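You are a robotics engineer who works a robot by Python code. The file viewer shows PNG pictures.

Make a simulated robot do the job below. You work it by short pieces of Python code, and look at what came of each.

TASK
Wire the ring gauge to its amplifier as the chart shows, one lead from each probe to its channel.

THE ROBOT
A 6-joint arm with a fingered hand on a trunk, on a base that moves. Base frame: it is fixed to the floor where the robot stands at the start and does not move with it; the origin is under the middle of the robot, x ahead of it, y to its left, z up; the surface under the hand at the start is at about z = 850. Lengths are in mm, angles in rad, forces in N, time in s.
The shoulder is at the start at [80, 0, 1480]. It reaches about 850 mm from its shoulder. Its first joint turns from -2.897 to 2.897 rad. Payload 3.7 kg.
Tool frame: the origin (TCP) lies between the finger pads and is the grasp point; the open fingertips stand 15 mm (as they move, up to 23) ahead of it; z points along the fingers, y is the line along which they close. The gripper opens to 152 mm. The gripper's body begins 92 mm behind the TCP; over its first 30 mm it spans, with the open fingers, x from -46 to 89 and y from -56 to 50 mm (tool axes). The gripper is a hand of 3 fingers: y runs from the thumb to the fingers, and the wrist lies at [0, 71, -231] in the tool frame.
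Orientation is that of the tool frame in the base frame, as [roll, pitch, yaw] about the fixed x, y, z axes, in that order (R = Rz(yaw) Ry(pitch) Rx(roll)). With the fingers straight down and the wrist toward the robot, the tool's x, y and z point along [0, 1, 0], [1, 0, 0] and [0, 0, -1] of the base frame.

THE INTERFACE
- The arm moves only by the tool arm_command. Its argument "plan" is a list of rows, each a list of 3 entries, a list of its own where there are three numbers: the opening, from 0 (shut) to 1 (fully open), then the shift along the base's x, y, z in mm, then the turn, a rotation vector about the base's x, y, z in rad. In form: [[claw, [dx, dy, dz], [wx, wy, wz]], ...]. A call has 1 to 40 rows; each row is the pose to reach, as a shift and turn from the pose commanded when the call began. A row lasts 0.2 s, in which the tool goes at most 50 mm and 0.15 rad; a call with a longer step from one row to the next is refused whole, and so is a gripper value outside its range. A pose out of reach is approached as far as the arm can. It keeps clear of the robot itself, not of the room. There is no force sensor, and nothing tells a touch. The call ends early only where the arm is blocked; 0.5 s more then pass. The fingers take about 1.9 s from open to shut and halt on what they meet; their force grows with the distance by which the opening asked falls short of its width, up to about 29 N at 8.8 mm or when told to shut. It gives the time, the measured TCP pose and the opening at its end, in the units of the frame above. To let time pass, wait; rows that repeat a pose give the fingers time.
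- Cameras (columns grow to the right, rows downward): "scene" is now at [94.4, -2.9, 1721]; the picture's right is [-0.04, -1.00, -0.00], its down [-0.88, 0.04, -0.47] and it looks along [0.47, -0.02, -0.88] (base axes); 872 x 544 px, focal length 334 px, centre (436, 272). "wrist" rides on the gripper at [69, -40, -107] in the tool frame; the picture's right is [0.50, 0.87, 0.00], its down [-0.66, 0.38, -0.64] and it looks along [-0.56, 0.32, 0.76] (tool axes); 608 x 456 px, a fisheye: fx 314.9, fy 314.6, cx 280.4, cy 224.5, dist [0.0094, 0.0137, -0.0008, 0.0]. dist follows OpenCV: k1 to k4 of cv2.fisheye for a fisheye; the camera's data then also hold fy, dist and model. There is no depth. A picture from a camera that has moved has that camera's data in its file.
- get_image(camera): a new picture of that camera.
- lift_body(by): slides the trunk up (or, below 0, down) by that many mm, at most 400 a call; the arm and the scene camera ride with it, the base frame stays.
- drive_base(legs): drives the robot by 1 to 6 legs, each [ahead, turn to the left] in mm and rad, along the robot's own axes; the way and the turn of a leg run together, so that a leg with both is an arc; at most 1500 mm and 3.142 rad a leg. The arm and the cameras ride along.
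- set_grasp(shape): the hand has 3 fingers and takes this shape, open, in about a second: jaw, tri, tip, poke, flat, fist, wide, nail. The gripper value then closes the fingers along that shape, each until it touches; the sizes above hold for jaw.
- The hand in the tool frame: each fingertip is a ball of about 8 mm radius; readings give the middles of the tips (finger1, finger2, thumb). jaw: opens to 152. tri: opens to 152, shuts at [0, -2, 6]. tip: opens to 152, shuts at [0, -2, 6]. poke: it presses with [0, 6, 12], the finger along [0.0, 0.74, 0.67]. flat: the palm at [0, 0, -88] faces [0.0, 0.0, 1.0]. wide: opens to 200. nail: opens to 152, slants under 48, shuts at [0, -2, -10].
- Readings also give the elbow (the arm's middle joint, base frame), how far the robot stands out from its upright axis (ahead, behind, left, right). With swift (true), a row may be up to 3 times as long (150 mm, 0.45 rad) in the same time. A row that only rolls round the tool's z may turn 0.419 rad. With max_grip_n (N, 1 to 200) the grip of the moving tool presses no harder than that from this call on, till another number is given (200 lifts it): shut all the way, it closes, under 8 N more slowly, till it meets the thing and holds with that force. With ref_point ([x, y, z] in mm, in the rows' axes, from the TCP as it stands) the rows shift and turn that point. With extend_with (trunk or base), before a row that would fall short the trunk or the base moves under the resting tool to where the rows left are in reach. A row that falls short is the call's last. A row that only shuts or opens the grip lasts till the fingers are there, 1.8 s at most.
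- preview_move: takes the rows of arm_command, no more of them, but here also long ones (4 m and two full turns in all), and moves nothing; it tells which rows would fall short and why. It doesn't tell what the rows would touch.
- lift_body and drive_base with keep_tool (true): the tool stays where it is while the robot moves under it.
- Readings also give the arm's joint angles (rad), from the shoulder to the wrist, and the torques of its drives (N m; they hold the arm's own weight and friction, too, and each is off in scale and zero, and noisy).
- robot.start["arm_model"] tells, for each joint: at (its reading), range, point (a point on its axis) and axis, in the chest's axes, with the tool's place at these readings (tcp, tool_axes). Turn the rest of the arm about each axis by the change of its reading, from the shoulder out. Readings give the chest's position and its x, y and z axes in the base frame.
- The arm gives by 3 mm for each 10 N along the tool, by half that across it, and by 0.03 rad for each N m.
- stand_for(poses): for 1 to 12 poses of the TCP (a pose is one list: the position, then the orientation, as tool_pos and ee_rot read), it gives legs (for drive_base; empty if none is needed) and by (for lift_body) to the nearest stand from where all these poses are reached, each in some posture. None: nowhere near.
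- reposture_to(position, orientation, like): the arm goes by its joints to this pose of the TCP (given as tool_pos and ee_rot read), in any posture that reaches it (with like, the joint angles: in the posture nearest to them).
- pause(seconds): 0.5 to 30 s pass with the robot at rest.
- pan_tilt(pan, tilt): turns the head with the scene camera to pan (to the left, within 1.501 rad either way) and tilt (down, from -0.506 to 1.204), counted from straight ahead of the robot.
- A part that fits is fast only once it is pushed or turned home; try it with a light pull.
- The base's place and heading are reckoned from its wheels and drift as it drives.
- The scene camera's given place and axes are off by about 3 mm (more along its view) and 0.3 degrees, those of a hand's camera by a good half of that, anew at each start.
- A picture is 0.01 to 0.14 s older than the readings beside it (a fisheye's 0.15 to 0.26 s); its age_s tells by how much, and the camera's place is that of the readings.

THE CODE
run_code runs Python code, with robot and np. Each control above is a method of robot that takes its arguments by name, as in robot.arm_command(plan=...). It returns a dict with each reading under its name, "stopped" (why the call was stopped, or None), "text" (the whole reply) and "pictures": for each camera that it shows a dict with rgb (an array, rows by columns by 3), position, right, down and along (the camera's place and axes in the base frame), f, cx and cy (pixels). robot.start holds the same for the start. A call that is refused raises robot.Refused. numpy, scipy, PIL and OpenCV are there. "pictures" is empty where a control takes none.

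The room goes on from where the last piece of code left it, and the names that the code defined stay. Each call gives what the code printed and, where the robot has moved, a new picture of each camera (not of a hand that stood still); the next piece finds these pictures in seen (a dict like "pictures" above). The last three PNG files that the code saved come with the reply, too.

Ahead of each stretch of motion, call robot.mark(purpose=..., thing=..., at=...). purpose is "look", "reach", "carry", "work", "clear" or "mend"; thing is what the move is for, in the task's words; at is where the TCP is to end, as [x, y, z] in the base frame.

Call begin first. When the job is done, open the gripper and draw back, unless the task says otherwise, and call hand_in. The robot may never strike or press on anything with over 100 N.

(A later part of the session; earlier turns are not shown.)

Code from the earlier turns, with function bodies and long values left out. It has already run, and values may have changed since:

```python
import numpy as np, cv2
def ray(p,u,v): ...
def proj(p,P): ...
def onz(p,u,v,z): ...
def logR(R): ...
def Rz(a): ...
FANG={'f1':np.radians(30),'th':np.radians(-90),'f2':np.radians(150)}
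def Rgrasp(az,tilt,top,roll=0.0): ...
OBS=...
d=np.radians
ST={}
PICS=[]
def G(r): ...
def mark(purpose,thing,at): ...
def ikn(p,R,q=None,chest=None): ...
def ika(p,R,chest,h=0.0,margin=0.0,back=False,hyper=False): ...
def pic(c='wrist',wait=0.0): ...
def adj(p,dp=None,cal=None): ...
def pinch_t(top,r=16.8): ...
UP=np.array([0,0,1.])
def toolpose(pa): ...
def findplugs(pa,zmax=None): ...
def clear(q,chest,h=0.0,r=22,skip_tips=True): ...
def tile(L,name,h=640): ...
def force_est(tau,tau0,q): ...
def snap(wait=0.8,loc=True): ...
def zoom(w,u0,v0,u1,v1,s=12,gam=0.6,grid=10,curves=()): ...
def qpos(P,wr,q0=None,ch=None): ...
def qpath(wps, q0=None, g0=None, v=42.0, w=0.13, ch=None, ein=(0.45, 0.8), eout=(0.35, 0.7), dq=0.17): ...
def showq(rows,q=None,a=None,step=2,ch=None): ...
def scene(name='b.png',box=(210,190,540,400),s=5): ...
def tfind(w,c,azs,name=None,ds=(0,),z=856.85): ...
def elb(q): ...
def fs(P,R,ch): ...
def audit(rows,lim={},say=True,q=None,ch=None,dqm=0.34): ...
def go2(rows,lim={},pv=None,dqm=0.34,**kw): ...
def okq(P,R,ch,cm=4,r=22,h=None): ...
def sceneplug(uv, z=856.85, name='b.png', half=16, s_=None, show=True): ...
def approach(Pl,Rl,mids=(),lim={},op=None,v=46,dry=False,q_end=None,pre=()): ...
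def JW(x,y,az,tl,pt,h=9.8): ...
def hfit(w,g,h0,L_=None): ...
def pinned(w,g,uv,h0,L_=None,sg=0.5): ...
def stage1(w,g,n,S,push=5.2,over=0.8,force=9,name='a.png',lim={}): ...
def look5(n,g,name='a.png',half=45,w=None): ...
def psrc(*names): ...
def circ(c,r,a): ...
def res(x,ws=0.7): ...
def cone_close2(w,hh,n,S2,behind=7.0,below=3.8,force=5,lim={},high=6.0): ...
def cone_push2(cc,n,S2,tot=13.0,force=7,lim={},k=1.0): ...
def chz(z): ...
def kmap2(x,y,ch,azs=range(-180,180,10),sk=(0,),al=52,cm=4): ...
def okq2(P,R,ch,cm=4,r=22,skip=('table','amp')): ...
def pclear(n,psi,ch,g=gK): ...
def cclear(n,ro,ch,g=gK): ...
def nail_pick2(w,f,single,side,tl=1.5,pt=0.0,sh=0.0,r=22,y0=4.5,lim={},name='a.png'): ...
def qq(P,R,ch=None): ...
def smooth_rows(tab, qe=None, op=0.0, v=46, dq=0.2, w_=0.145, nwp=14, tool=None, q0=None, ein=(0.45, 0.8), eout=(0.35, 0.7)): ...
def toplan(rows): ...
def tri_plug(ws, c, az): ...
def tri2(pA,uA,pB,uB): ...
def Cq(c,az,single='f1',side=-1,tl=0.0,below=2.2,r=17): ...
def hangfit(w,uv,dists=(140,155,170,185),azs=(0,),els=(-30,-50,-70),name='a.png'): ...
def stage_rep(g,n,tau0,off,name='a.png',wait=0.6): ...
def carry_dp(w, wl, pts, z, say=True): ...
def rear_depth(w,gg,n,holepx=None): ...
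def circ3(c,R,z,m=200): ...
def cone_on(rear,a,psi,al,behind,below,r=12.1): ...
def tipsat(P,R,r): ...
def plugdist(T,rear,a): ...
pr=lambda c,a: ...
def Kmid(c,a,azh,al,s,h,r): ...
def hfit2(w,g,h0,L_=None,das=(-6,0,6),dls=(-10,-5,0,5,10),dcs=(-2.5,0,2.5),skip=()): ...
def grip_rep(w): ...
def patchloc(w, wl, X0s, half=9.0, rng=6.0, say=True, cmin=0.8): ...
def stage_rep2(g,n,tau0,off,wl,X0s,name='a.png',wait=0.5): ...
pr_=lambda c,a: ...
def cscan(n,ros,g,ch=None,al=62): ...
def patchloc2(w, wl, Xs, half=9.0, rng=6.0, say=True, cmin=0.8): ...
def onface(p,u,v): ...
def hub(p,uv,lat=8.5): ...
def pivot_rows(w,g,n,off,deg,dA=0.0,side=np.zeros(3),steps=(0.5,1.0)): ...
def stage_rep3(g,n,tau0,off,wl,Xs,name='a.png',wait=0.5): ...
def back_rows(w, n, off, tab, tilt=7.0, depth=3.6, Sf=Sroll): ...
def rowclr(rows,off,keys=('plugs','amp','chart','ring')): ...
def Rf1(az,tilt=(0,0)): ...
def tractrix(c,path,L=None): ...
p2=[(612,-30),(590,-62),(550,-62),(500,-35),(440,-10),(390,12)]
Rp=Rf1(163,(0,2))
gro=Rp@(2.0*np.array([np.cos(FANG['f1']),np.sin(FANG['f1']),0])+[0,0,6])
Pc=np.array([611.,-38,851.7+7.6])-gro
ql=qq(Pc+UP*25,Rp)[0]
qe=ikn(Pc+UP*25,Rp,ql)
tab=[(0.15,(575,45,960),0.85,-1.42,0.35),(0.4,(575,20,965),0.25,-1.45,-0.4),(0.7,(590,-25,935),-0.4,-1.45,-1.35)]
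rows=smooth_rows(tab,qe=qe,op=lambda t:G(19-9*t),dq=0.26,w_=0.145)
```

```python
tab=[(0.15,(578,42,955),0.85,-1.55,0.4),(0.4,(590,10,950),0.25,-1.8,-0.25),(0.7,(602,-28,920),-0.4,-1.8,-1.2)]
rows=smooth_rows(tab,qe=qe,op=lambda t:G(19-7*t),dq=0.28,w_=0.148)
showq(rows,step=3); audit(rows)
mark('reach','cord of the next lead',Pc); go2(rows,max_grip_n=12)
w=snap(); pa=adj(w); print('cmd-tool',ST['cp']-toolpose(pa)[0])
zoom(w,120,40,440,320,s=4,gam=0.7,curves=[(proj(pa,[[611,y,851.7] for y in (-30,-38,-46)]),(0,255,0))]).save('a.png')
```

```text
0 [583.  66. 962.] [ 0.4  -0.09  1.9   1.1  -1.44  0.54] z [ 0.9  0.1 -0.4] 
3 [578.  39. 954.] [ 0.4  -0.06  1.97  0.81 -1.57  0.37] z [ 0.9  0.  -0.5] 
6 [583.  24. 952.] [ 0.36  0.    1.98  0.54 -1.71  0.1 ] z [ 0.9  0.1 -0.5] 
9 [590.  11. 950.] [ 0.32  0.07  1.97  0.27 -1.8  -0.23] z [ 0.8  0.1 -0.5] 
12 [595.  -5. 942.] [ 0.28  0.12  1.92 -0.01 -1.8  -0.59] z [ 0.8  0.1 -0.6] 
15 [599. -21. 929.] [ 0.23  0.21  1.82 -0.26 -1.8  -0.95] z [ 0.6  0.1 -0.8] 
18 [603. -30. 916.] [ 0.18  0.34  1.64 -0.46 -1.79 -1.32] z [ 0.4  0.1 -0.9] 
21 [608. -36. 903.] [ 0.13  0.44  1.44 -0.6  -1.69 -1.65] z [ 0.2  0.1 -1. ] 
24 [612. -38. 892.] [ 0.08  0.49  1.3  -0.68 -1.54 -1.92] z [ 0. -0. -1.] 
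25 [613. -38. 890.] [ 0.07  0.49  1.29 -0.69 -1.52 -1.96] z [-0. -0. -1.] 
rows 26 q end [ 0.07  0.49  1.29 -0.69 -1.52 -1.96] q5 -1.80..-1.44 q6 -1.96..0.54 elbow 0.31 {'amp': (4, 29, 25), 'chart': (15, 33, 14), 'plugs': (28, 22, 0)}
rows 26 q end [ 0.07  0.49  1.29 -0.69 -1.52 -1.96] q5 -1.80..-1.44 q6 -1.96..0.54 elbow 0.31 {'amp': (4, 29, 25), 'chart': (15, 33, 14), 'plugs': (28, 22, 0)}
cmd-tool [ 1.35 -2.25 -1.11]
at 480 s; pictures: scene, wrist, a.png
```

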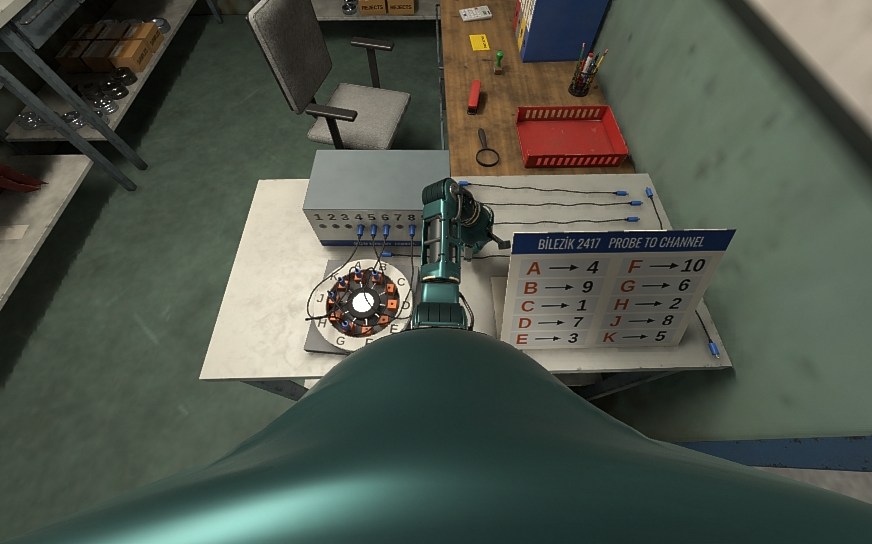

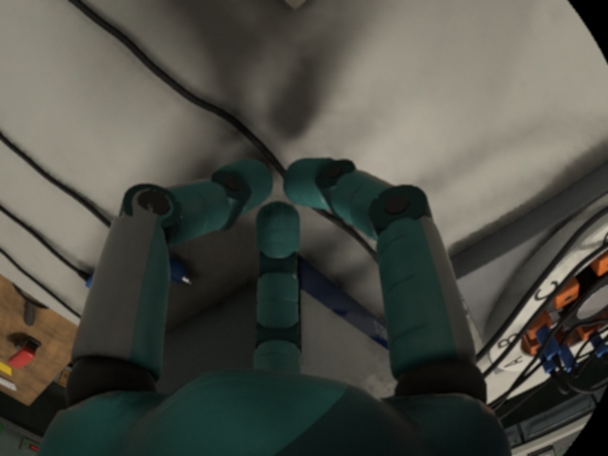

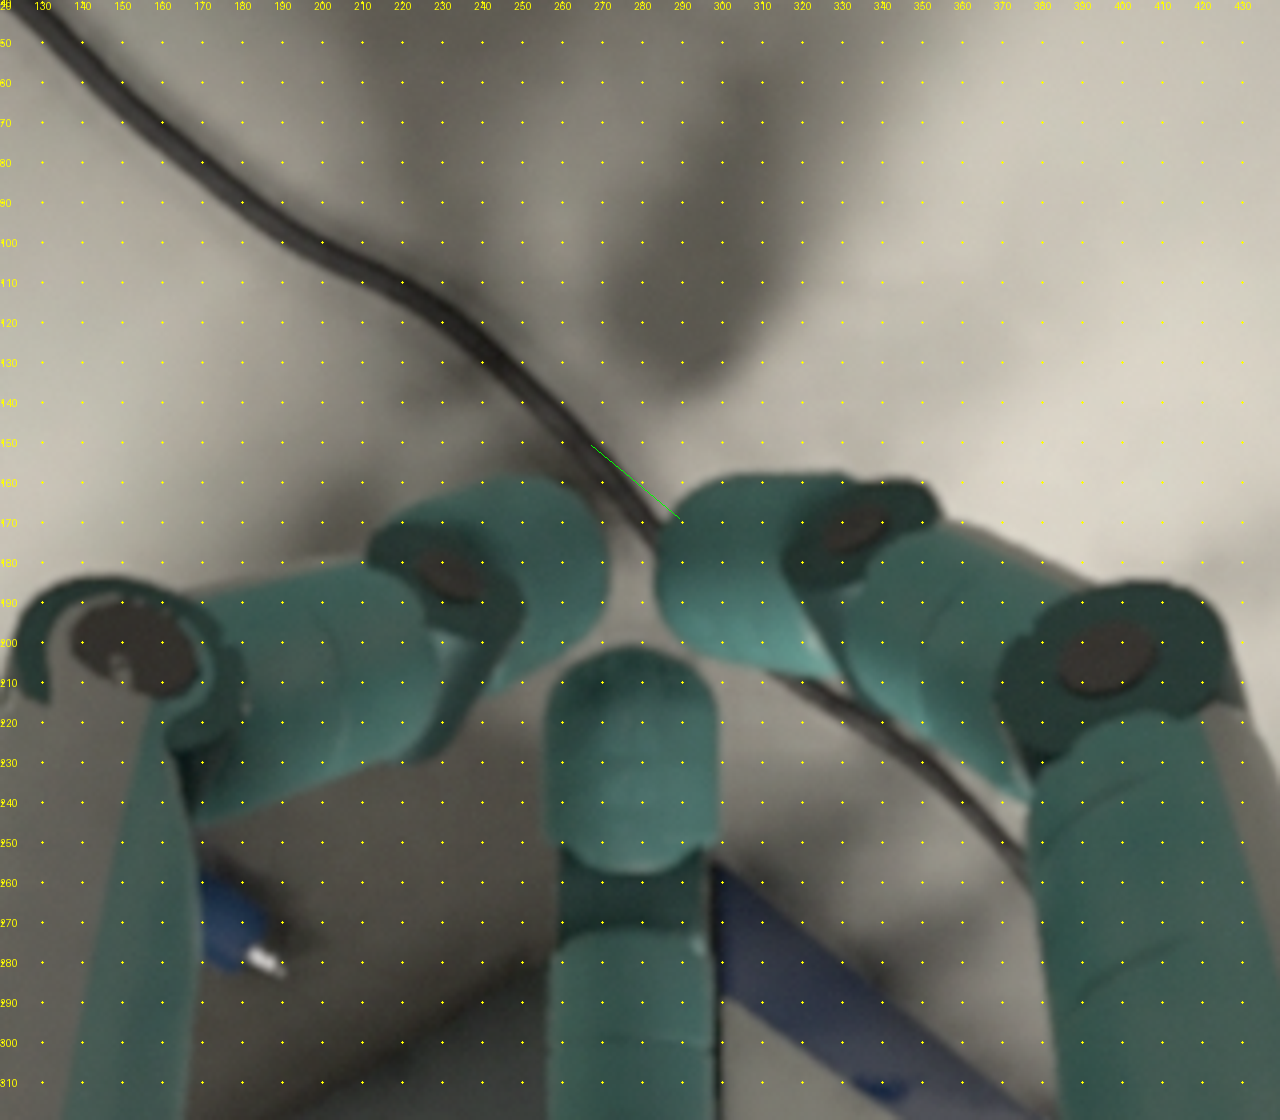

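```python
off=ST['cp']-toolpose(pa)[0]; off[2]=-0.6
Pc=np.array([612.5,-38,859.3])-gro+off; tau0=ST['r']['joint torques']
rows=[(Pc+UP*10,Rp,G(12)),(Pc+UP*1,Rp,G(12)),(Pc,Rp,0.0),(Pc-UP*2.2,Rp,0.0)]
go2(rows,{'table':-9,'amp':0},max_grip_n=8); grip_rep(pic(wait=0.3)); print('force',force_est(ST['r']['joint torques'],tau0,ST['q']),ST['cp']-ST['p'])
Pe=Pc-UP*2.2; Dv=np.array([-3.,-92,0]); rows=[(Pe+Dv*t,Rp,0.0) for t in (0.1,0.3,0.55,0.8,1.0)]
mark('work','draw the lead out of the gap by its cord',rows[-1][0])
go2(rows,{'table':-9,'amp':0},max_grip_n=8); w=snap(); print('force',force_est(ST['r']['joint torques'],tau0,ST['q']),ST['cp']-ST['p'])
s_=scene('b.png',box=(340,200,540,340),s=7)
```

```text
rows 4 q end [ 0.08  0.5   1.16 -0.7  -1.43 -1.88] q5 -1.47..-1.43 q6 -1.92..-1.88 elbow 0.88 {'amp': (6, 29, 0)}
gap 0.0 r [7.6  7.32 5.3 ] z [8.2 8.  8.4] half 5.55
force [ 0.85 -0.72 -8.32] [ 1.26 -0.12 -4.68]
rows 5 q end [ 0.27  0.56  1.06 -0.65 -1.28 -2.02] q5 -1.42..-1.28 q6 -2.02..-1.90 elbow 0.89 {'amp': (15, 16, 0), 'chart': (12, 11, 4)}
force [  1.46  -4.76 -10.2 ] [-0.64 -1.52 -5.28]
at 483 s; pictures: scene, wrist, b.png
```

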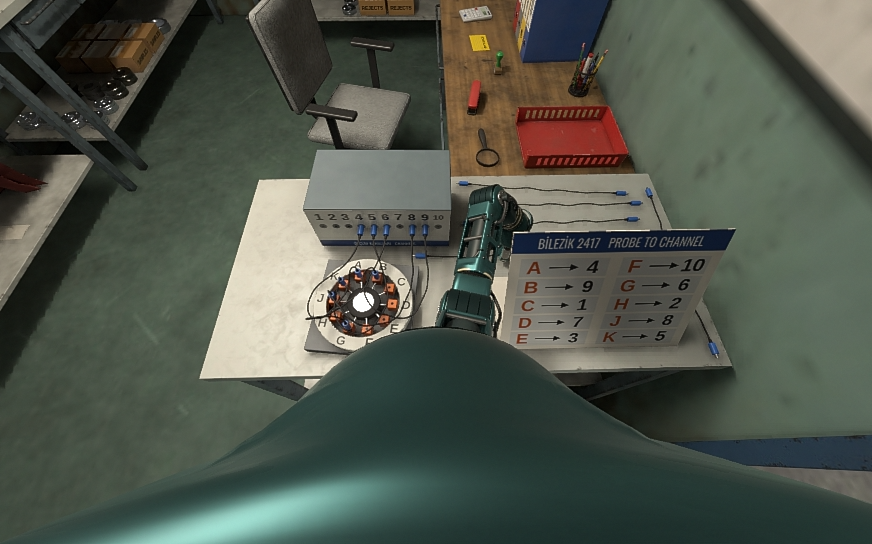

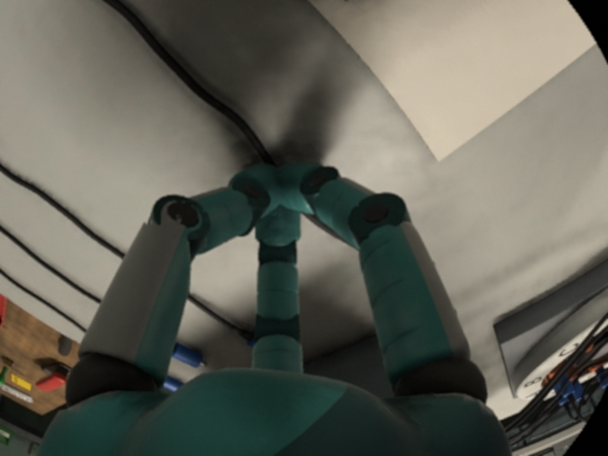

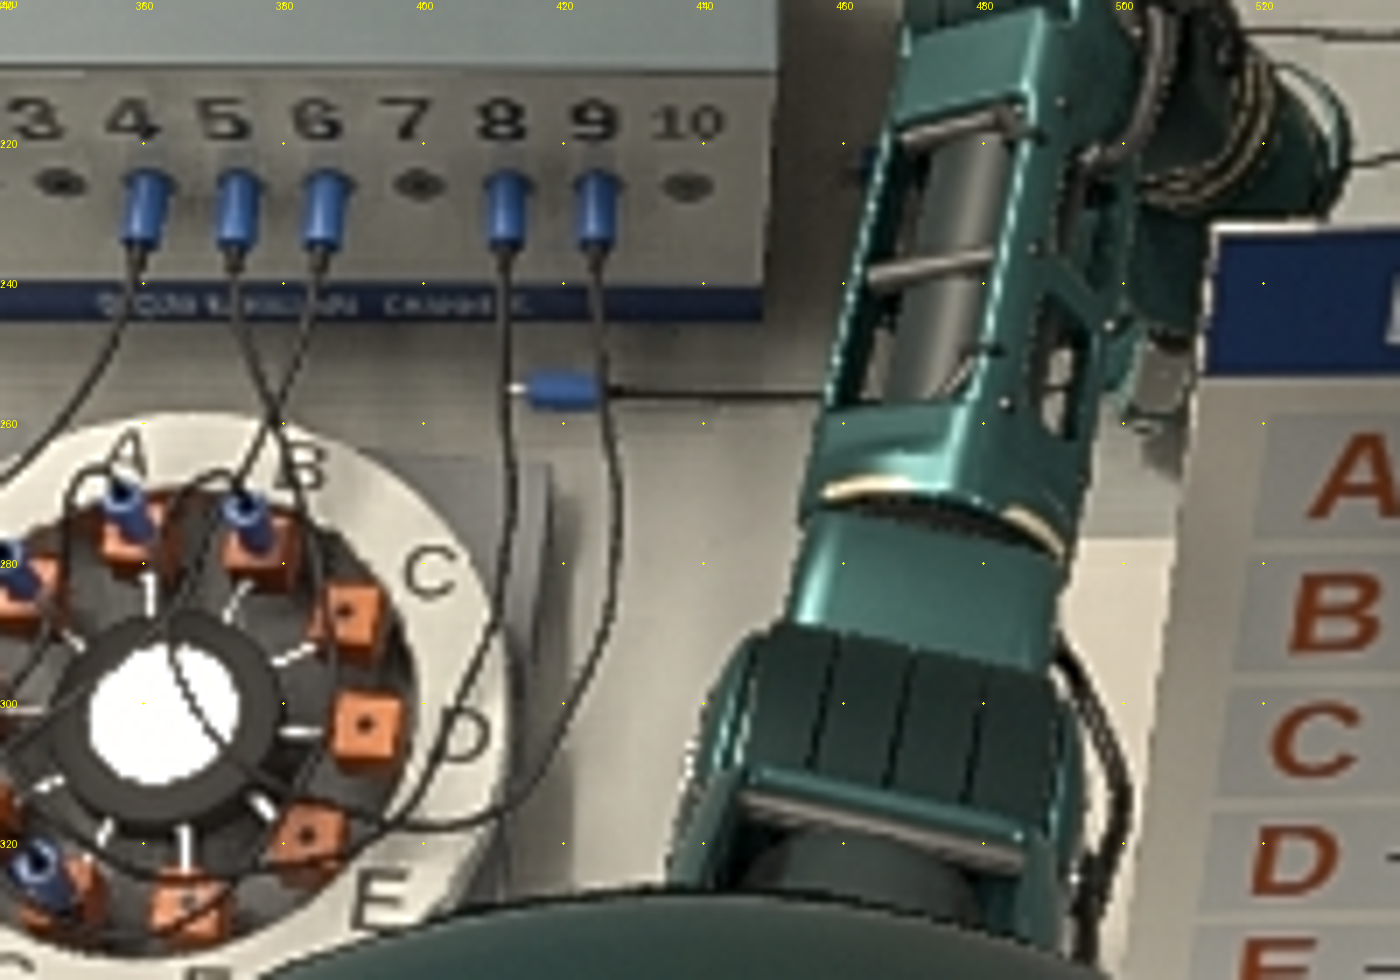

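```python
c,az,_=sceneplug((420,255.3),s_=s_,half=9); pa=adj(w)
print([np.round(onz(s_,u,256,851.7),1) for u in (435,445,455)])
p2=[(613,-36),(606,-85),(580,-88),(548,-55),(515,-8),(465,18),(420,28),(385,32)]
for o in tractrix(c[:2],p2): print(o)
from scipy.interpolate import PchipInterpolator
def polyrows(pts,z,Rs,op,v=24,ein=(0.4,0.75),eout=(0.4,0.75)):
    pts=np.array(pts,float); s=np.r_[0,np.cumsum(np.linalg.norm(np.diff(pts,axis=0),axis=1))]; F=PchipInterpolator(s,pts)
    nm=max(0,int(np.ceil(s[-1]/v-sum(ein)-sum(eout)))); st=np.r_[ein,np.ones(nm),eout[::-1]]; cs=np.cumsum(st)/st.sum()*s[-1]
    return [(np.r_[F(t),z],Rs(t/s[-1]) if callable(Rs) else Rs,op) for t in cs]
rows2=polyrows(np.array(p2)-gro[:2]+off[:2],Pe[2]+0.8,lambda t:Rz(d(-22)*t)@Rp,0.0,v=28); rowclr(rows2,np.zeros(3),keys=('plugs','amp','chart','ring','gauge'))
```

```text
scene plug [622.5  93.2 856.9] az 82
[array([620.8,  52.8, 851.7]), array([619.1,  25.9, 851.7]), array([617.3,  -1. , 851.7])]
(array([606., -85.]), array([618.,  44.]), 85)
(array([580., -88.]), array([617.,  36.]), 74)
(array([548., -55.]), array([617.,  36.]), 53)
(array([515.,  -8.]), array([617.,  36.]), 23)
(array([465.,  18.]), array([594.,  32.]), 6)
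(array([420.,  28.]), array([550.,  30.]), 1)
(array([385.,  32.]), array([515.,  30.]), -1)
[ 0.11  0.51  1.16 -0.69 -1.42 -1.9 ] {'amp': (17, 16)}
[ 0.15  0.52  1.14 -0.69 -1.4  -1.91] {'amp': (33, 16)}
[ 0.18  0.51  1.16 -0.69 -1.41 -1.92] {}
[ 0.2   0.43  1.3  -0.69 -1.46 -1.94] {}
[ 0.16  0.36  1.4  -0.7  -1.54 -1.91] {'chart': (32, 35)}
[ 0.11  0.31  1.48 -0.72 -1.61 -1.87] {'chart': (16, 35)}
[ 0.06  0.27  1.54 -0.73 -1.68 -1.82] {'chart': (13, 34)}
[ 0.01  0.23  1.61 -0.75 -1.75 -1.78] {'chart': (22, 34)}
[-0.03  0.17  1.69 -0.76 -1.81 -1.75] {'chart': (35, 34)}
[-0.05  0.1   1.77 -0.77 -1.86 -1.72] {}
[-0.08  0.04  1.85 -0.78 -1.91 -1.69] {}
[-0.09 -0.02  1.92 -0.78 -1.95 -1.67] {}
[-0.11 -0.07  1.98 -0.78 -1.97 -1.64] {}
[-0.11 -0.1   2.   -0.78 -1.98 -1.63] {}
at 483 s; pictures: none, as the robot has not moved
```

```python
p2=[(614.5,-36),(608,-100),(582,-100),(548,-57),(515,-10),(465,10),(420,14),(382,17)]
print(tractrix(c[:2],p2)[-1])
P1=np.array([614.8,-36,859.3])-gro+off; Pa=ST['cp'].copy()
rows=[(Pa+UP*8,Rp,G(12)),(Pa+(P1-Pa)*[0.3,0.3,0]+UP*16,Rp,G(12)),(Pa+(P1-Pa)*[0.75,0.75,0]+UP*17,Rp,G(12)),(P1+UP*11,Rp,G(12))]
mark('reach','cord of the next lead, nearer its plug',P1); go2(rows,{'table':-9,'amp':0},max_grip_n=8)
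w=snap(); pa=adj(w); tp,tR=toolpose(pa); print(ST['cp']-tp,tp+gro)
zoom(w,170,90,400,290,s=5,gam=0.6,curves=[(proj(pa,[[614.8,y,851.7] for y in (-15,-36,-56)]),(0,255,0))]).save('a.png')
```

```text
(array([382.,  17.]), array([511.,  18.]), 0)
rows 4 q end [ 0.07  0.51  1.21 -0.69 -1.47 -1.92] q5 -1.47..-1.30 q6 -2.04..-1.92 elbow 0.89 {'amp': (4, 29, 3), 'chart': (12, 11, 0)}
[-0.46 -1.2   0.87] [616.61 -37.04 868.83]
at 484 s; pictures: scene, wrist, a.png
```

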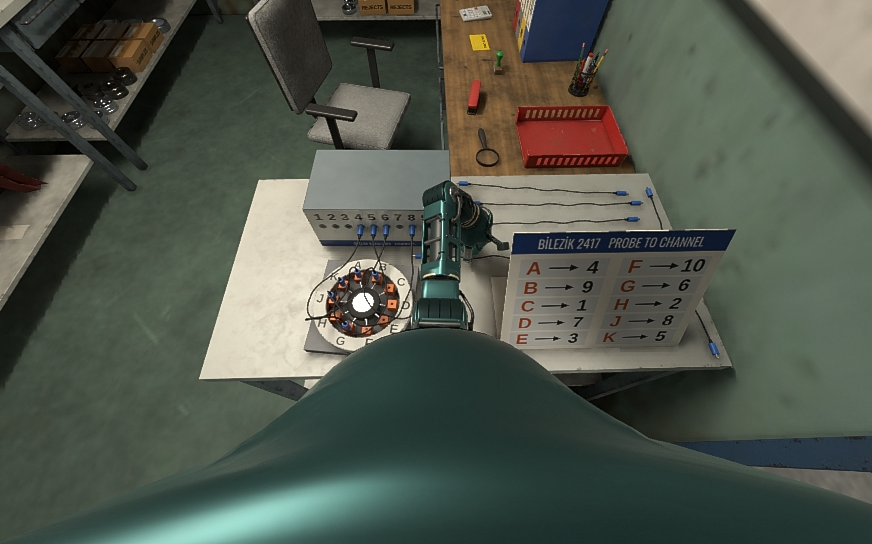

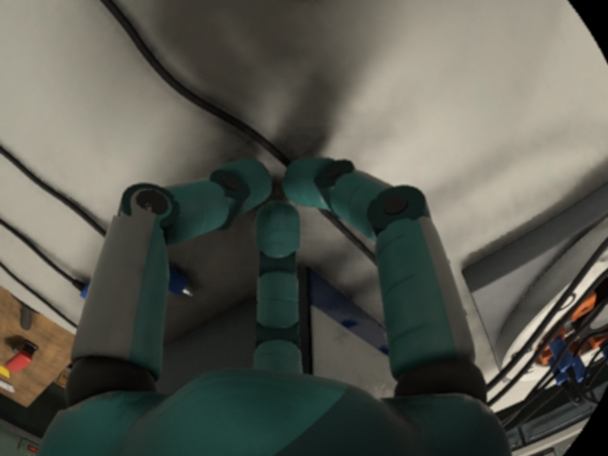

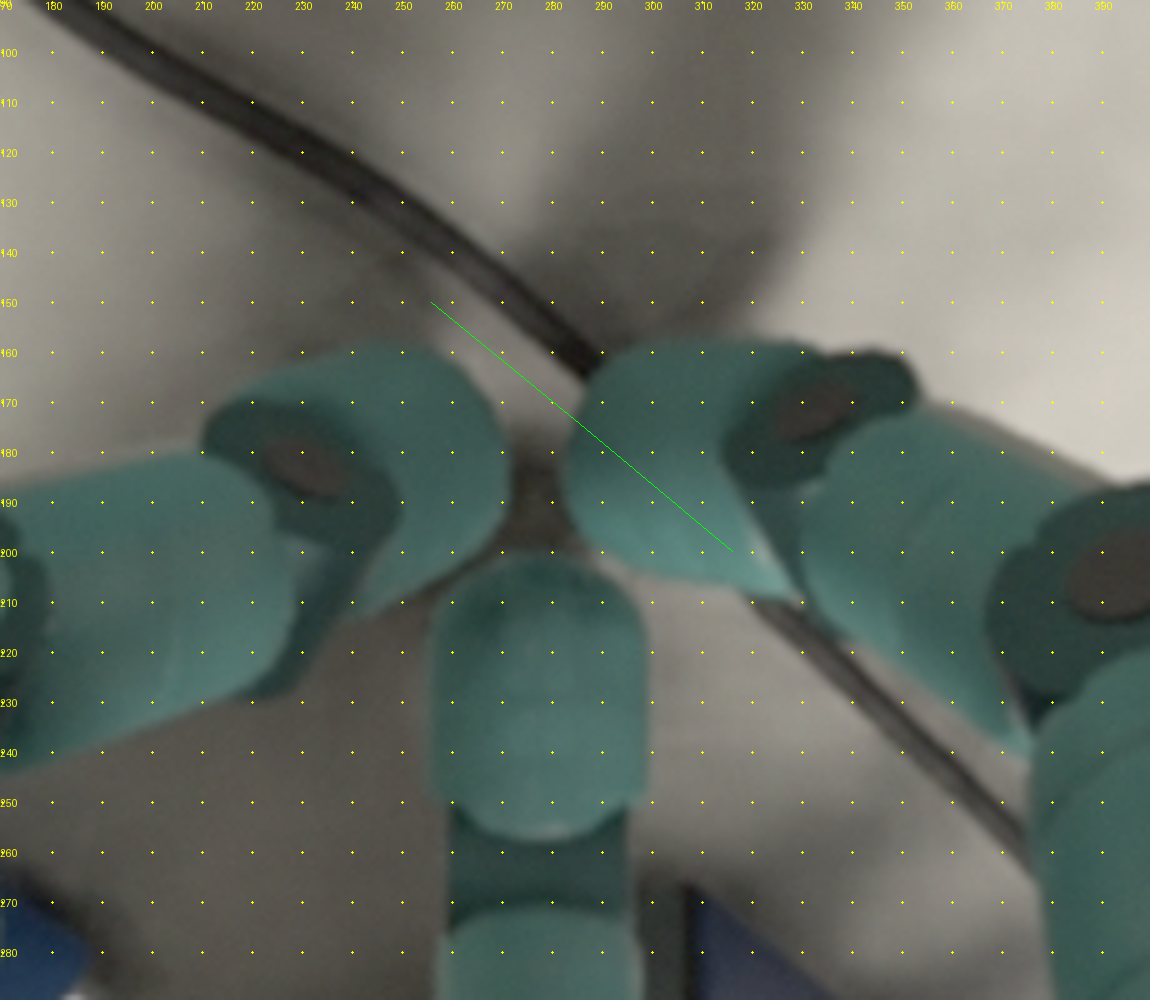

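```python
X=np.array([onz(pa,*uv,851.9) for uv in ((270,146),(286,161),(325,212),(345,229))]); print(np.round(X,1))
xc=np.interp(-36,X[:,1],X[:,0]); off=ST['cp']-tp; off[2]=0.0
P1=np.array([xc,-36,859.3])-gro+off; tau0=ST['r']['joint torques']; p2[0]=(xc,-36)
rows=[(P1+UP*2,Rp,G(12)),(P1,Rp,0.0),(P1-UP*1.8,Rp,0.0)]
go2(rows,{'table':-9,'amp':0},max_grip_n=8); grip_rep(pic(wait=0.3)); print('force',force_est(ST['r']['joint torques'],tau0,ST['q']),ST['cp']-ST['p'])
rows2=polyrows(np.array(p2)-gro[:2]+off[:2],P1[2]-1.8,lambda t:Rz(d(-15)*t)@Rp,0.0,v=28)
mark('work','trail the plug into the lane by its cord',rows2[-1][0])
go2(rows2,{'table':-9,'amp':0},max_grip_n=8); w=snap(); print(ST['cp']-ST['p'])
s_=scene('b.png',box=(340,200,540,340),s=7)
```

```text
[[608.6 -52.5 851.9]
 [609.2 -41.7 851.9]
 [616.7  -6.1 851.9]
 [616.7  10.7 851.9]]
rows 3 q end [ 0.07  0.48  1.2  -0.7  -1.44 -1.89] q5 -1.46..-1.44 q6 -1.90..-1.89 elbow 0.86 {'amp': (3, 29, 1)}
gap 0.3 r [7.04 6.78 5.3 ] z [8.4 8.2 8. ] half 5.01
force [  0.48  -2.12 -11.1 ] [ 1.05 -0.58 -5.28]
rows 14 q end [-0.06 -0.14  2.04 -0.77 -1.87 -1.75] q5 -1.87..-1.36 q6 -1.97..-1.75 elbow 0.24 {'amp': (21, 16, 0), 'chart': (13, 35, 6)}
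[-0.45 -0.38 -4.38]
at 488 s; pictures: scene, wrist, b.png
```

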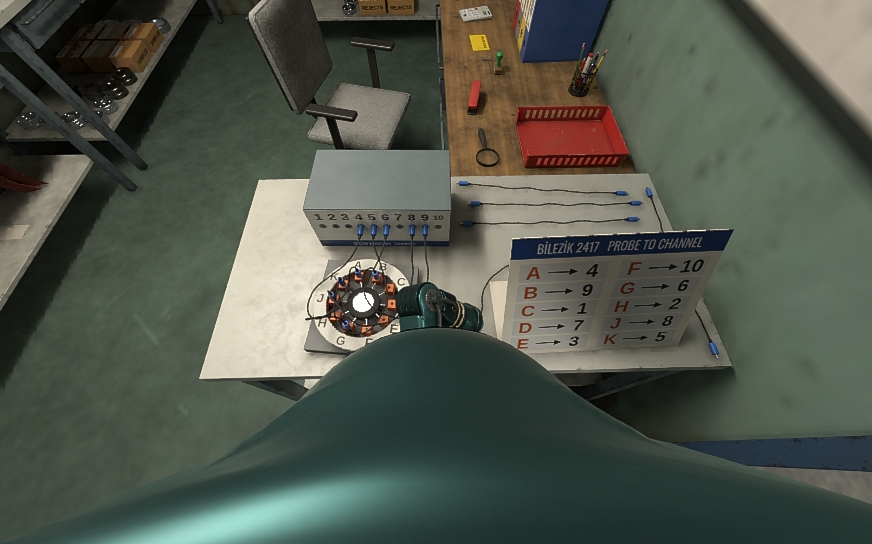

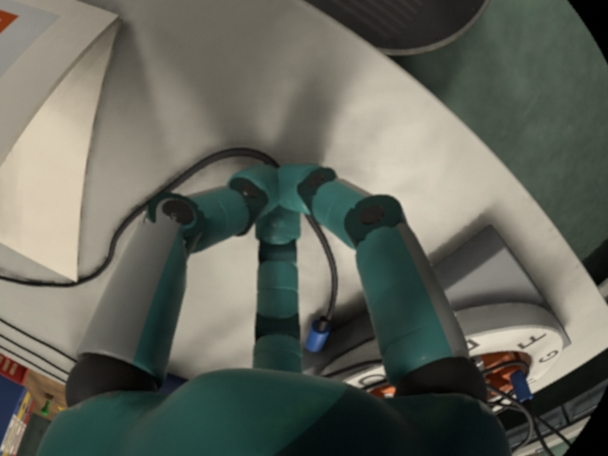

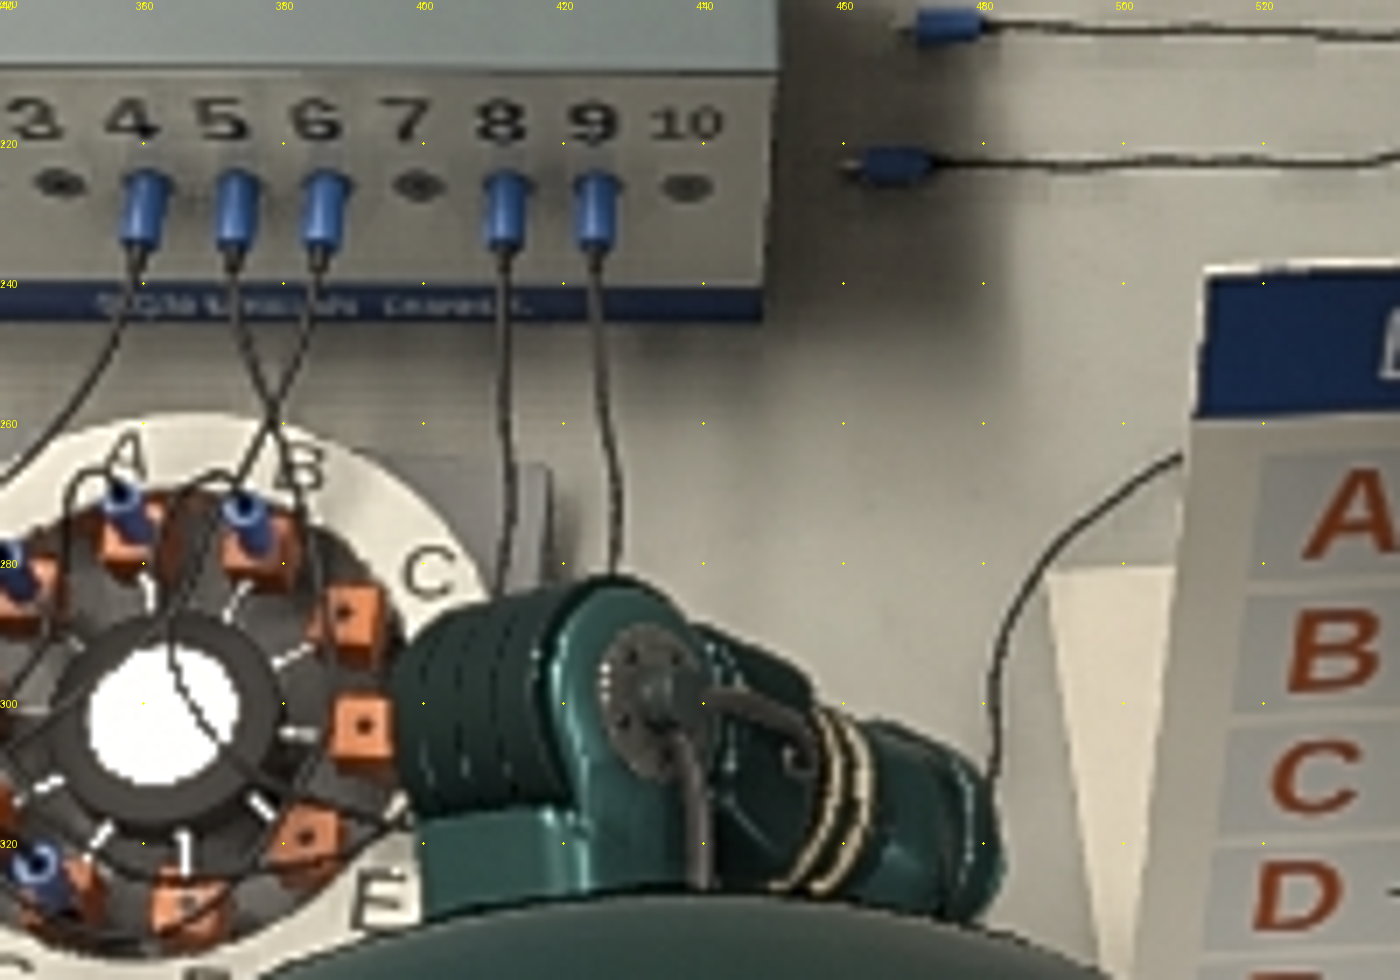

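```python
pa=adj(w); L_=[]; c0=onz(pa,318,335,856.85); f=tfind(w,c0,(-15,0,15,30),L_,ds=(-3,0,3)); print(f)
print('cord',[np.round(onz(pa,*uv,851.9)[:2]) for uv in ((333,305),(333,270),(318,225),(270,160),(240,152),(190,172),(130,218),(100,270),(60,285),(5,279))])
print('foot corner',onz(pa,77,278,851),'front corner',onz(pa,120,17,851),'scene',onz(s_,489.3,280.8,851))
p_old=[p for p in PICS if p['rgb'].shape[1]==872][-2]; print('old',onz(p_old,489.3,276.5,851))
print('top corner now',onz(s_,511.6,237.6,1112),'old',onz(p_old,512.5,231.7,1112))
# the support, from two earlier wrist pictures
cand=[i for i,p in enumerate(PICS) if p['rgb'].shape[1]==608 and i>235 and abs(p['tcp'][1]+65)<25 and p['tcp'][2]<910 and p['R'][2,2]>-0.9]; print([(i,np.round(PICS[i]['tcp'])) for i in cand])
tile(L_+[zoom(PICS[cand[0]],200,250,608,456,s=2.5,gam=0.8,grid=20)],'a.png',h=420); zoom(PICS[cand[-1]],200,250,608,456,s=3,gam=0.8,grid=20).save('b.png')
```

```text
{'c': array([481.32,  99.78, 856.85]), 'a': array([ 0.93,  0.36, -0.  ]), 'n': 59, 'inl': 51.91020255926544, 'rms': 0.39, 'az': 21.010929307152676, 'sd': array([0.3, 0.8])}
cord [array([450.,  93.]), array([421.,  72.]), array([396.,  46.]), array([375.,   7.]), array([378.,  -7.]), array([399., -24.]), array([444., -48.]), array([506., -62.]), array([553., -98.]), array([ 595., -165.])]
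foot corner [531.69 -81.29 851.  ] front corner [342.89 -79.6  851.  ] scene [537.48 -83.45 851.  ]
old [549.68 -84.84 851.  ]
top corner now [ 495.36  -81.9  1112.  ] old [ 507.93  -85.37 1112.  ]
[(240, array([607., -72., 904.])), (242, array([623., -80., 869.])), (243, array([593., -48., 871.])), (244, array([593., -48., 884.])), (245, array([596., -53., 872.])), (246, array([599., -54., 868.]))]
Traceback (most recent call last):
  File "code418", line 8, in <module>
    tile(L_+[zoom(PICS[cand[0]],200,250,608,456,s=2.5,gam=0.8,grid=20)],'a.png',h=420); zoom(PICS[cand[-1]],200,250,608,456,s=3,gam=0.8,grid=20).save('b.png')
             ~~~~^^^^^^^^^^^^^^^^^^^^^^^^^^^^^^^^^^^^^^^^^^^^^^^^^^^^^
  File "code89", line 3, in zoom
    J=Image.fromarray(I).crop((u0,v0,u1,v1)).resize(((u1-u0)*s,(v1-v0)*s),Image.BICUBIC); Dr=ImageDraw.Draw(J); T=lambda q:((q[0]-u0+.5)*s,(q[1]-v0+.5)*s)
TypeError: 'float' object cannot be interpreted as an integer
at 488 s; pictures: none, as the robot has not moved
```

```python
for i,uv in ((240,(318,299)),(246,(371,296)),(244,(372,257))): print(i,onz(adj(PICS[i]),*uv,851))
pa=adj(PICS[240]); print([np.round(onz(pa,*uv,851),1) for uv in ((233,299),(233,365),(395,276))])
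# hypotenuse of the support in picture 240, on the plane y=const through its foot
X0=onz(pa,318,299,851)
for uv in ((355,325),(398,350)):
    r=ray(pa,*uv); o=np.asarray(pa['position']); print(np.round(o+r*(X0[1]-o[1])/r[1],1))
zoom(PICS[240],200,250,608,456,s=3,gam=0.8,grid=20).save('b.png'); zoom(w,0,0,200,300,s=3,gam=0.8,grid=20).save('a.png')
```

```text
240 [ 536.74 -172.88  851.  ]
246 [ 539.92 -170.93  851.  ]
244 [ 531.79 -172.5   851.  ]
[array([549.8, -88.4, 851. ]), array([503.7, -89.6, 851. ]), array([ 538.5, -319.5,  851. ])]
[ 524.5 -172.9  887.9]
[ 515.3 -172.9  925.2]
at 488 s; pictures: b.png, a.png
```

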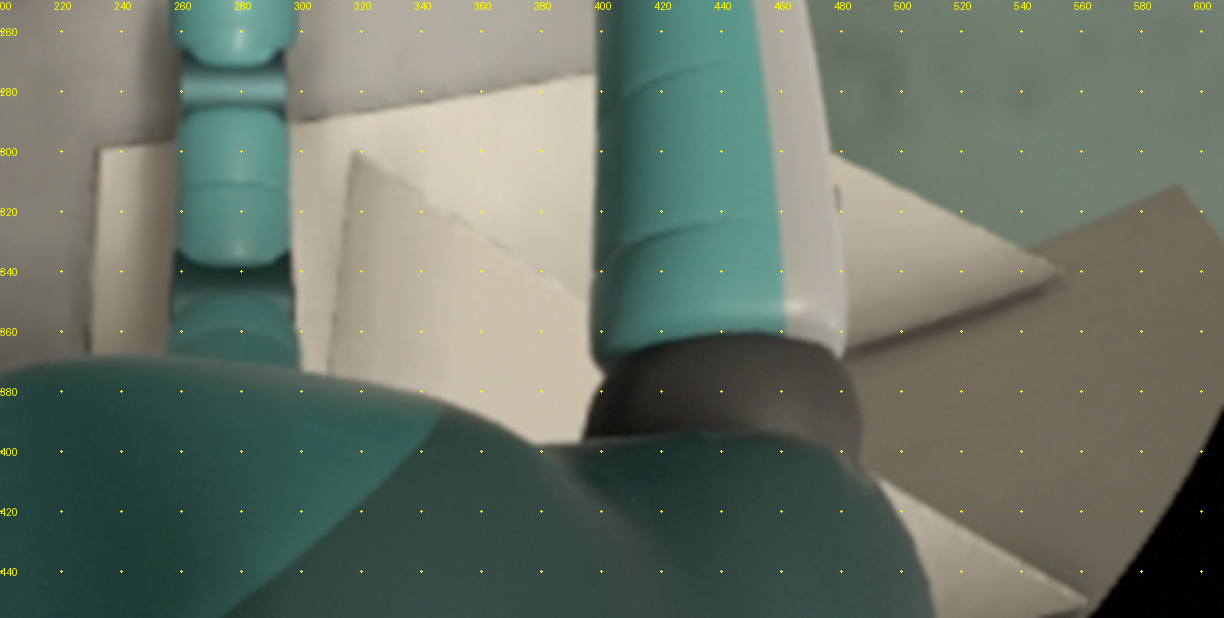

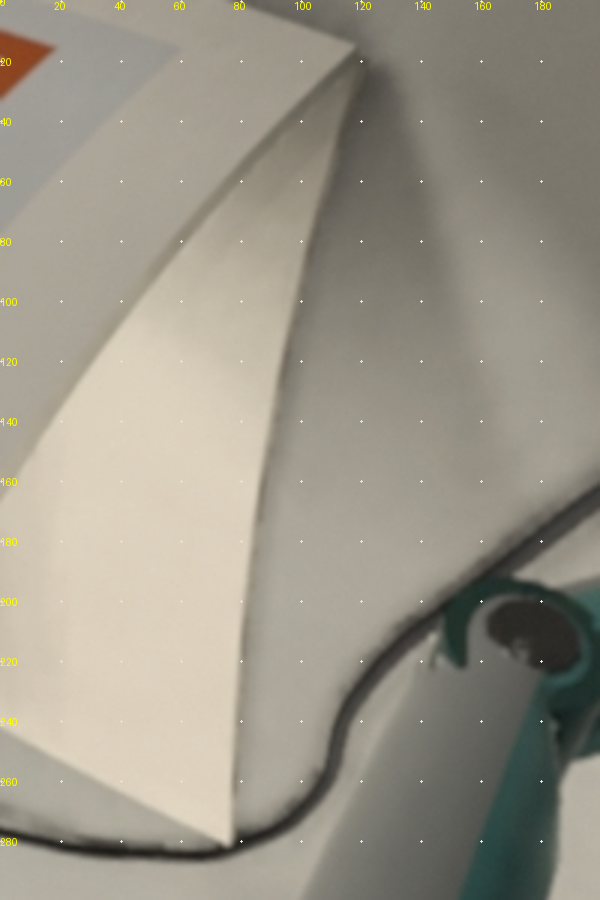

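```python
c_,R_,h_=OBS['chart']; piv=c_-R_[:,1]*210; Rr=Rz(0.031)
OBS['chart']=(piv+Rr@(c_-piv)+[0,3,0],Rr@R_,h_.copy()); c_,R_,h_=OBS['chart']; print('left edge',c_+R_[:,1]*210+R_[:,2]*151,c_+R_[:,1]*210-R_[:,2]*151)
u=np.array([470-526.,0,1060-851]); u/=np.linalg.norm(u); v=np.cross([0,1.,0],u)
OBS['stand']=(np.array([498.,-167,955])-v*25,np.stack([v,[0,1.,0],u],1),np.array([25.,2,108]))
tp,tR=toolpose(adj(w)); zc=ST['cp'][2]+(ST['cR']@np.array([0,0,8.2]))[2]; print(zc,ST['cp'],w['tips'])
def press_pose(xy,az,tl,zc,tips):
    R=Rf1(az,tl); T=tips@R.T; return np.r_[np.asarray(xy)-T.mean(0)[:2],zc-T[:,2].min()],R
az0=np.degrees(np.arctan2(*(ST['cR']@[np.cos(FANG['f1']),np.sin(FANG['f1']),0])[1::-1])); xy0=(ST['cp']+ST['cR']@w['tips'].mean(0))[:2]; print(az0,xy0)
rows=[]
for t in (0.05,0.14,0.24,0.34,0.44,0.54,0.64,0.74,0.84,0.94,1.0):
    rows.append((*press_pose(xy0+np.array([-14,-17.])*t,az0-72*t,(-27*t**1.1,2*(1-t)),zc+0.8*min(1,3*t),w['tips']),0.0))
rowclr(rows,np.zeros(3),keys=('chart','ring','gauge','table')); print([round(float(np.linalg.norm(logR(a_[1]@b_[1].T))),3) for a_,b_ in zip([(0,ST['cR'])]+rows,rows)])
```

```text
left edge [ 492.9   -83.94 1112.47] [344.38 -81.71 849.53]
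855.3217474312478 [383.45  15.42 863.52] [[ 5.   3.5  8.1]
 [-5.1  3.1  7.2]
 [ 0.2 -5.3  7.3]]
148.00975927446106 [383.36  15.6 ]
[-0.07 -0.15  2.06 -0.77 -1.89 -1.68] {'chart': (36, 24)}
[-0.05 -0.16  2.07 -0.77 -1.93 -1.58] {'chart': (36, 24)}
[-0.03 -0.17  2.08 -0.75 -1.97 -1.47] {'chart': (36, 24), 'table': (39, 19)}
[-0.01 -0.18  2.1  -0.72 -2.   -1.36] {'chart': (39, 24), 'table': (38, 19)}
Traceback (most recent call last):
  File "code420", line 12, in <module>
    rowclr(rows,np.zeros(3),keys=('chart','ring','gauge','table')); print([round(float(np.linalg.norm(logR(a_[1]@b_[1].T))),3) for a_,b_ in zip([(0,ST['cR'])]+rows,rows)])
    ~~~~~~^^^^^^^^^^^^^^^^^^^^^^^^^^^^^^^^^^^^^^^^^^^^^^^^^^^^^^^^
  File "code405", line 12, in rowclr
    q=ikn(P-off,R,q); c=clear(q,ST['chest'],ST['h'],r=8+76*op); print(np.round(q,2),{k:c[k] for k in keys if c[k][0]<40})
AssertionError: ('no IK', array([375.56,   7.89, 864.6 ]))
at 488 s; pictures: none, as the robot has not moved
```

```python
for dz in (0,95):
  for az in (125,105,90,75):
    best_=None
    for mag in range(0,46,4):
        for dr in range(90,300,20):
            tl=(mag*np.cos(d(dr)),mag*np.sin(d(dr))); P,R=press_pose((372,3),az,tl,zc,w['tips'])
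            s=[q for q in ika(P,R,ST['chest']+[0,0,dz],ST['h'],margin=0.03) if abs(q[3])<2.0 and q[2]>0.2 and elb(q)>0.02]
            if s and (best_ is None or s[0][4]>best_[2][4]): best_=(mag,dr,np.round(s[0],2),clear(s[0],ST['chest']+[0,0,dz],ST['h'],r=14)['chart'])
        if best_: break
    print(dz,az,best_)
```

```text
0 125 (8, 190, array([ 0.07, -0.2 ,  2.12, -0.67, -1.96, -1.44]), (30, 24))
0 105 (20, 190, array([ 0.2 , -0.28,  2.19, -0.48, -1.95, -1.12]), (45, 24))
0 90 (28, 190, array([ 0.34, -0.33,  2.22, -0.3 , -1.92, -0.93]), (42, 29))
0 75 (32, 190, array([ 0.46, -0.33,  2.22, -0.14, -1.96, -0.78]), (31, 29))
95 125 (0, 90, array([ 0.04, -0.11,  1.66, -0.66, -1.79, -1.26]), (30, 24))
95 105 (0, 290, array([ 0.08, -0.05,  1.6 , -0.57, -1.97, -1.  ]), (42, 32))
95 90 (8, 190, array([ 0.17, -0.11,  1.68, -0.43, -1.96, -0.79]), (46, 32))
95 75 (16, 170, array([ 0.19, -0.18,  1.76, -0.31, -1.92, -0.49]), (39, 29))
at 488 s; pictures: none, as the robot has not moved
```

```python
tips0=w['tips'].copy()
def yawrow(az):
    t=(148-az)/72; mag=np.interp(az,[75,90,105,125,140,148],[33,28.5,20.5,9.5,3,0]); tl=(mag*np.cos(d(190)),mag*np.sin(d(190))+2*max(0,1-3*t))
    return (*press_pose(xy0+np.array([-10,-15.])*t,az,tl,zc+0.9*min(1,3*t),tips0),0.0)
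rows=[yawrow(a_) for a_ in (144.5,138,131,124,117,110,103,96,92)]
mark('work','swing the plug clear of the gauge by its cord',rows[-1][0])
go2(rows,{'table':-9},max_grip_n=8); w=snap(); print(ST['cp']-ST['p'],w['tips'].ravel())
print(findplugs(adj(w)))
```

```text
rows 9 q end [ 0.31 -0.32  2.22 -0.32 -1.92 -0.94] q5 -1.97..-1.88 q6 -1.68..-0.94 elbow 0.08 {'table': (17, 24, 8)}
[-1.54  0.28 -4.4 ] [ 5.   3.5  8.1 -5.1  3.1  7.2  0.  -4.3  6.8]
[(array([481.1 ,  94.42, 856.6 ]), np.int32(274), array([439.87, 196.41])), (array([744.8 , -59.33, 856.6 ]), np.int32(172), array([337.05, 305.47])), (array([ 593.75, -192.58,  856.6 ]), np.int32(92), array([211.46, 329.86]))]
at 491 s; pictures: scene, wrist
```

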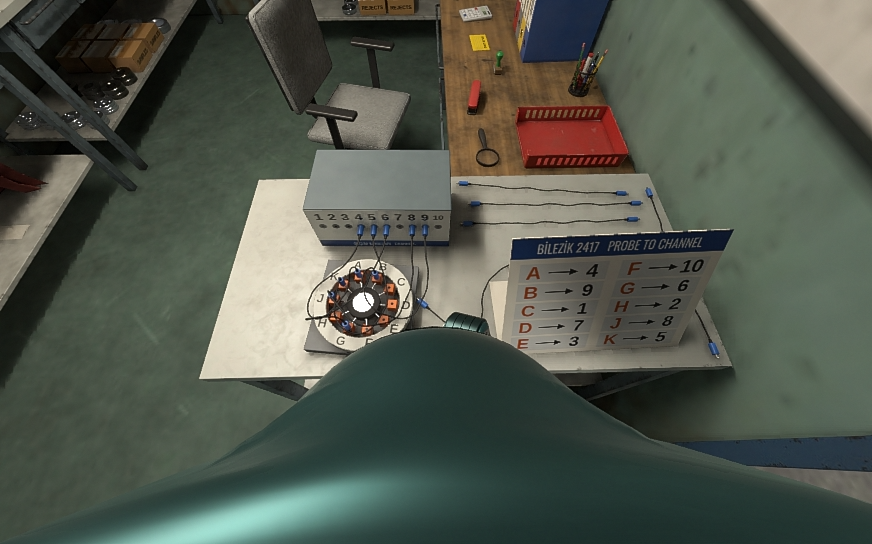

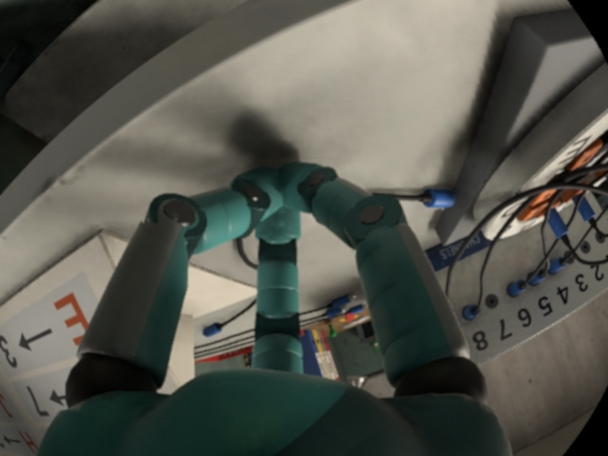

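```python
pa=adj(w); L_=[]; f=tfind(w,(481,94.4),(25,35,45,55),L_,ds=(-3,0,3)); print(f); tile(L_,'a.png',h=300)
print([np.round(onz(pa,*uv,852.5)[:2]) for uv in ((372,194),(395,196),(410,197))])
def Kpress(xy,az,al,z=858.0,r=6.0):
    R=Rgrasp(d(az),d(al),'f1',0.0); m=pinch_t('f1',r); m[2]=np.interp(r,[6,12],[8,6]); return np.r_[xy,z]-R@m,R
for xy,az in (((449,63),35),((449,63),25),((449,63),15),((460,30),5),((465,0),-10),((440,0),-10)):
    print(xy,az,[fs(*Kpress(xy,az,al),ST['chest']) for al in (50,58,66)])
```

```text
{'c': array([480.74,  92.41, 856.85]), 'a': array([ 0.74,  0.67, -0.  ]), 'n': 60, 'inl': 47.473301638040056, 'rms': 0.41, 'az': 42.20418253975792, 'sd': array([0.5, 1.1])}
[array([435.,  46.]), array([453.,  61.]), array([467.,  71.])]
(449, 63) 35 ['--', '--', '--']
(449, 63) 25 ['--', "[ 0.72 -0.21  1.82  0.78 -1.94 -0.28] (33, 'gauge', 23)", "[ 0.81 -0.22  1.73  0.85 -1.9  -0.46] (-6, 'table', 24)"]
(449, 63) 15 ["[ 0.6  -0.27  1.96  0.74 -1.85  0.05] (22, 'gauge', 24)", "[ 0.69 -0.31  1.9   0.81 -1.78 -0.15] (23, 'gauge', 24)", "[ 0.79 -0.33  1.81  0.89 -1.73 -0.35] (-6, 'table', 24)"]
(460, 30) 5 ["[ 0.64 -0.27  1.96  0.75 -1.76  0.15] (42, 'gauge', 24)", "[ 0.72 -0.31  1.9   0.82 -1.67 -0.05] (42, 'gauge', 24)", "[ 0.81 -0.34  1.82  0.91 -1.61 -0.26] (-6, 'table', 24)"]
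(465, 0) -10 ["[ 0.62 -0.31  1.99  0.73 -1.56  0.35] (45, 'chart', 30)", "[ 0.68 -0.37  1.94  0.82 -1.44  0.14] (46, 'chart', 30)", "[ 0.75 -0.4   1.86  0.93 -1.34 -0.08] (-6, 'table', 24) ELBOW"]
(440, 0) -10 ["[ 0.71 -0.37  2.03  0.74 -1.61  0.27] (35, 'chart', 29)", "[ 0.79 -0.42  1.97  0.82 -1.5   0.06] (36, 'chart', 29) ELBOW", "[ 0.88 -0.45  1.89  0.93 -1.43 -0.18] (-6, 'table', 24) ELBOW"]
at 491 s; pictures: a.png
```

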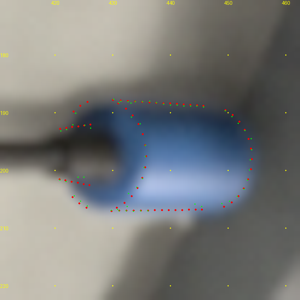

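```python
for xy,az in (((453,62),25),((453,62),18),((462,30),5),((470,0),-10),((445,3),-10)):
    print(xy,az,[fs(*Kpress(xy,az,al),ST['chest']) for al in (36,42,48,53)])
print([(x,y,kmap2(x,y,ST['chest'],al=49)) for x,y in ((490,-5),(500,10),(490,20))])
```

```text
(453, 62) 25 ['--', '--', '--', "[ 0.65 -0.19  1.86  0.74 -1.97 -0.16] (34, 'gauge', 23)"]
(453, 62) 18 ['--', "[ 0.51 -0.18  1.96  0.67 -1.98  0.19] (26, 'gauge', 24)", "[ 0.58 -0.22  1.94  0.72 -1.91  0.06] (26, 'gauge', 24)", "[ 0.64 -0.25  1.91  0.76 -1.86 -0.06] (26, 'gauge', 24)"]
(462, 30) 5 ["[ 0.5  -0.15  1.98  0.65 -1.95  0.46] (42, 'gauge', 24)", "[ 0.55 -0.2   1.98  0.69 -1.86  0.33] (42, 'gauge', 24)", "[ 0.61 -0.25  1.96  0.73 -1.78  0.2 ] (41, 'gauge', 24)", "[ 0.66 -0.28  1.94  0.77 -1.72  0.08] (42, 'gauge', 24)"]
(470, 0) -10 ["[ 0.52 -0.16  1.99  0.65 -1.8   0.65] (45, 'chart', 32)", "[ 0.55 -0.23  2.    0.67 -1.7   0.54] (45, 'chart', 30)", "[ 0.59 -0.28  1.99  0.71 -1.59  0.41] (46, 'chart', 30)", "[ 0.63 -0.32  1.97  0.76 -1.51  0.29] (47, 'chart', 30)"]
(445, 3) -10 ["[ 0.56 -0.23  2.05  0.65 -1.82  0.61] (38, 'chart', 29)", "[ 0.61 -0.29  2.05  0.68 -1.72  0.49] (39, 'chart', 29)", "[ 0.66 -0.35  2.04  0.72 -1.62  0.35] (39, 'chart', 29)", "[ 0.7  -0.39  2.01  0.77 -1.54  0.22] (40, 'chart', 29)"]
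[(490, -5, '-160..-160 -140..-140 -110..10'), (500, 10, '-100..10'), (490, 20, '-140..-140 -100..10')]
at 491 s; pictures: none, as the robot has not moved
```

```python
Pa,Ra=ST['cp'].copy(),ST['cR'].copy()
pre=[(Pa+UP*7,Ra,G(11)),(Pa+UP*20,Ra,G(15))]
Pk,Rk=Kpress((453,62),19,48,858.5,r=17); Pl=Pk+UP*16
qa=ikn(*pre[-1][:2]); ql=okq(Pl,Rk,ST['chest']); print(qa,ql)
rows=pre+qpath([(qpos((Pa+Pl)/2+UP*28,(qa[3:]+ql[3:])/2+[0,0.03,0]),G(17)),(ql,G(17))],q0=qa,g0=G(15),dq=0.22,w=0.145)
showq(rows); mark('reach','cord just behind the plug',Pk); go2(rows,{'table':-9},max_grip_n=8)
w=snap(); pa=adj(w); tp,tR=toolpose(pa); print(ST['cp']-tp,findplugs(pa)[:3])
```

```text
[ 0.31 -0.3   2.29 -0.33 -2.   -0.97] None
Traceback (most recent call last):
  File "code425", line 5, in <module>
    rows=pre+qpath([(qpos((Pa+Pl)/2+UP*28,(qa[3:]+ql[3:])/2+[0,0.03,0]),G(17)),(ql,G(17))],q0=qa,g0=G(15),dq=0.22,w=0.145)
                                                  ~~^^^^
TypeError: 'NoneType' object is not subscriptable
at 491 s; pictures: none, as the robot has not moved
```

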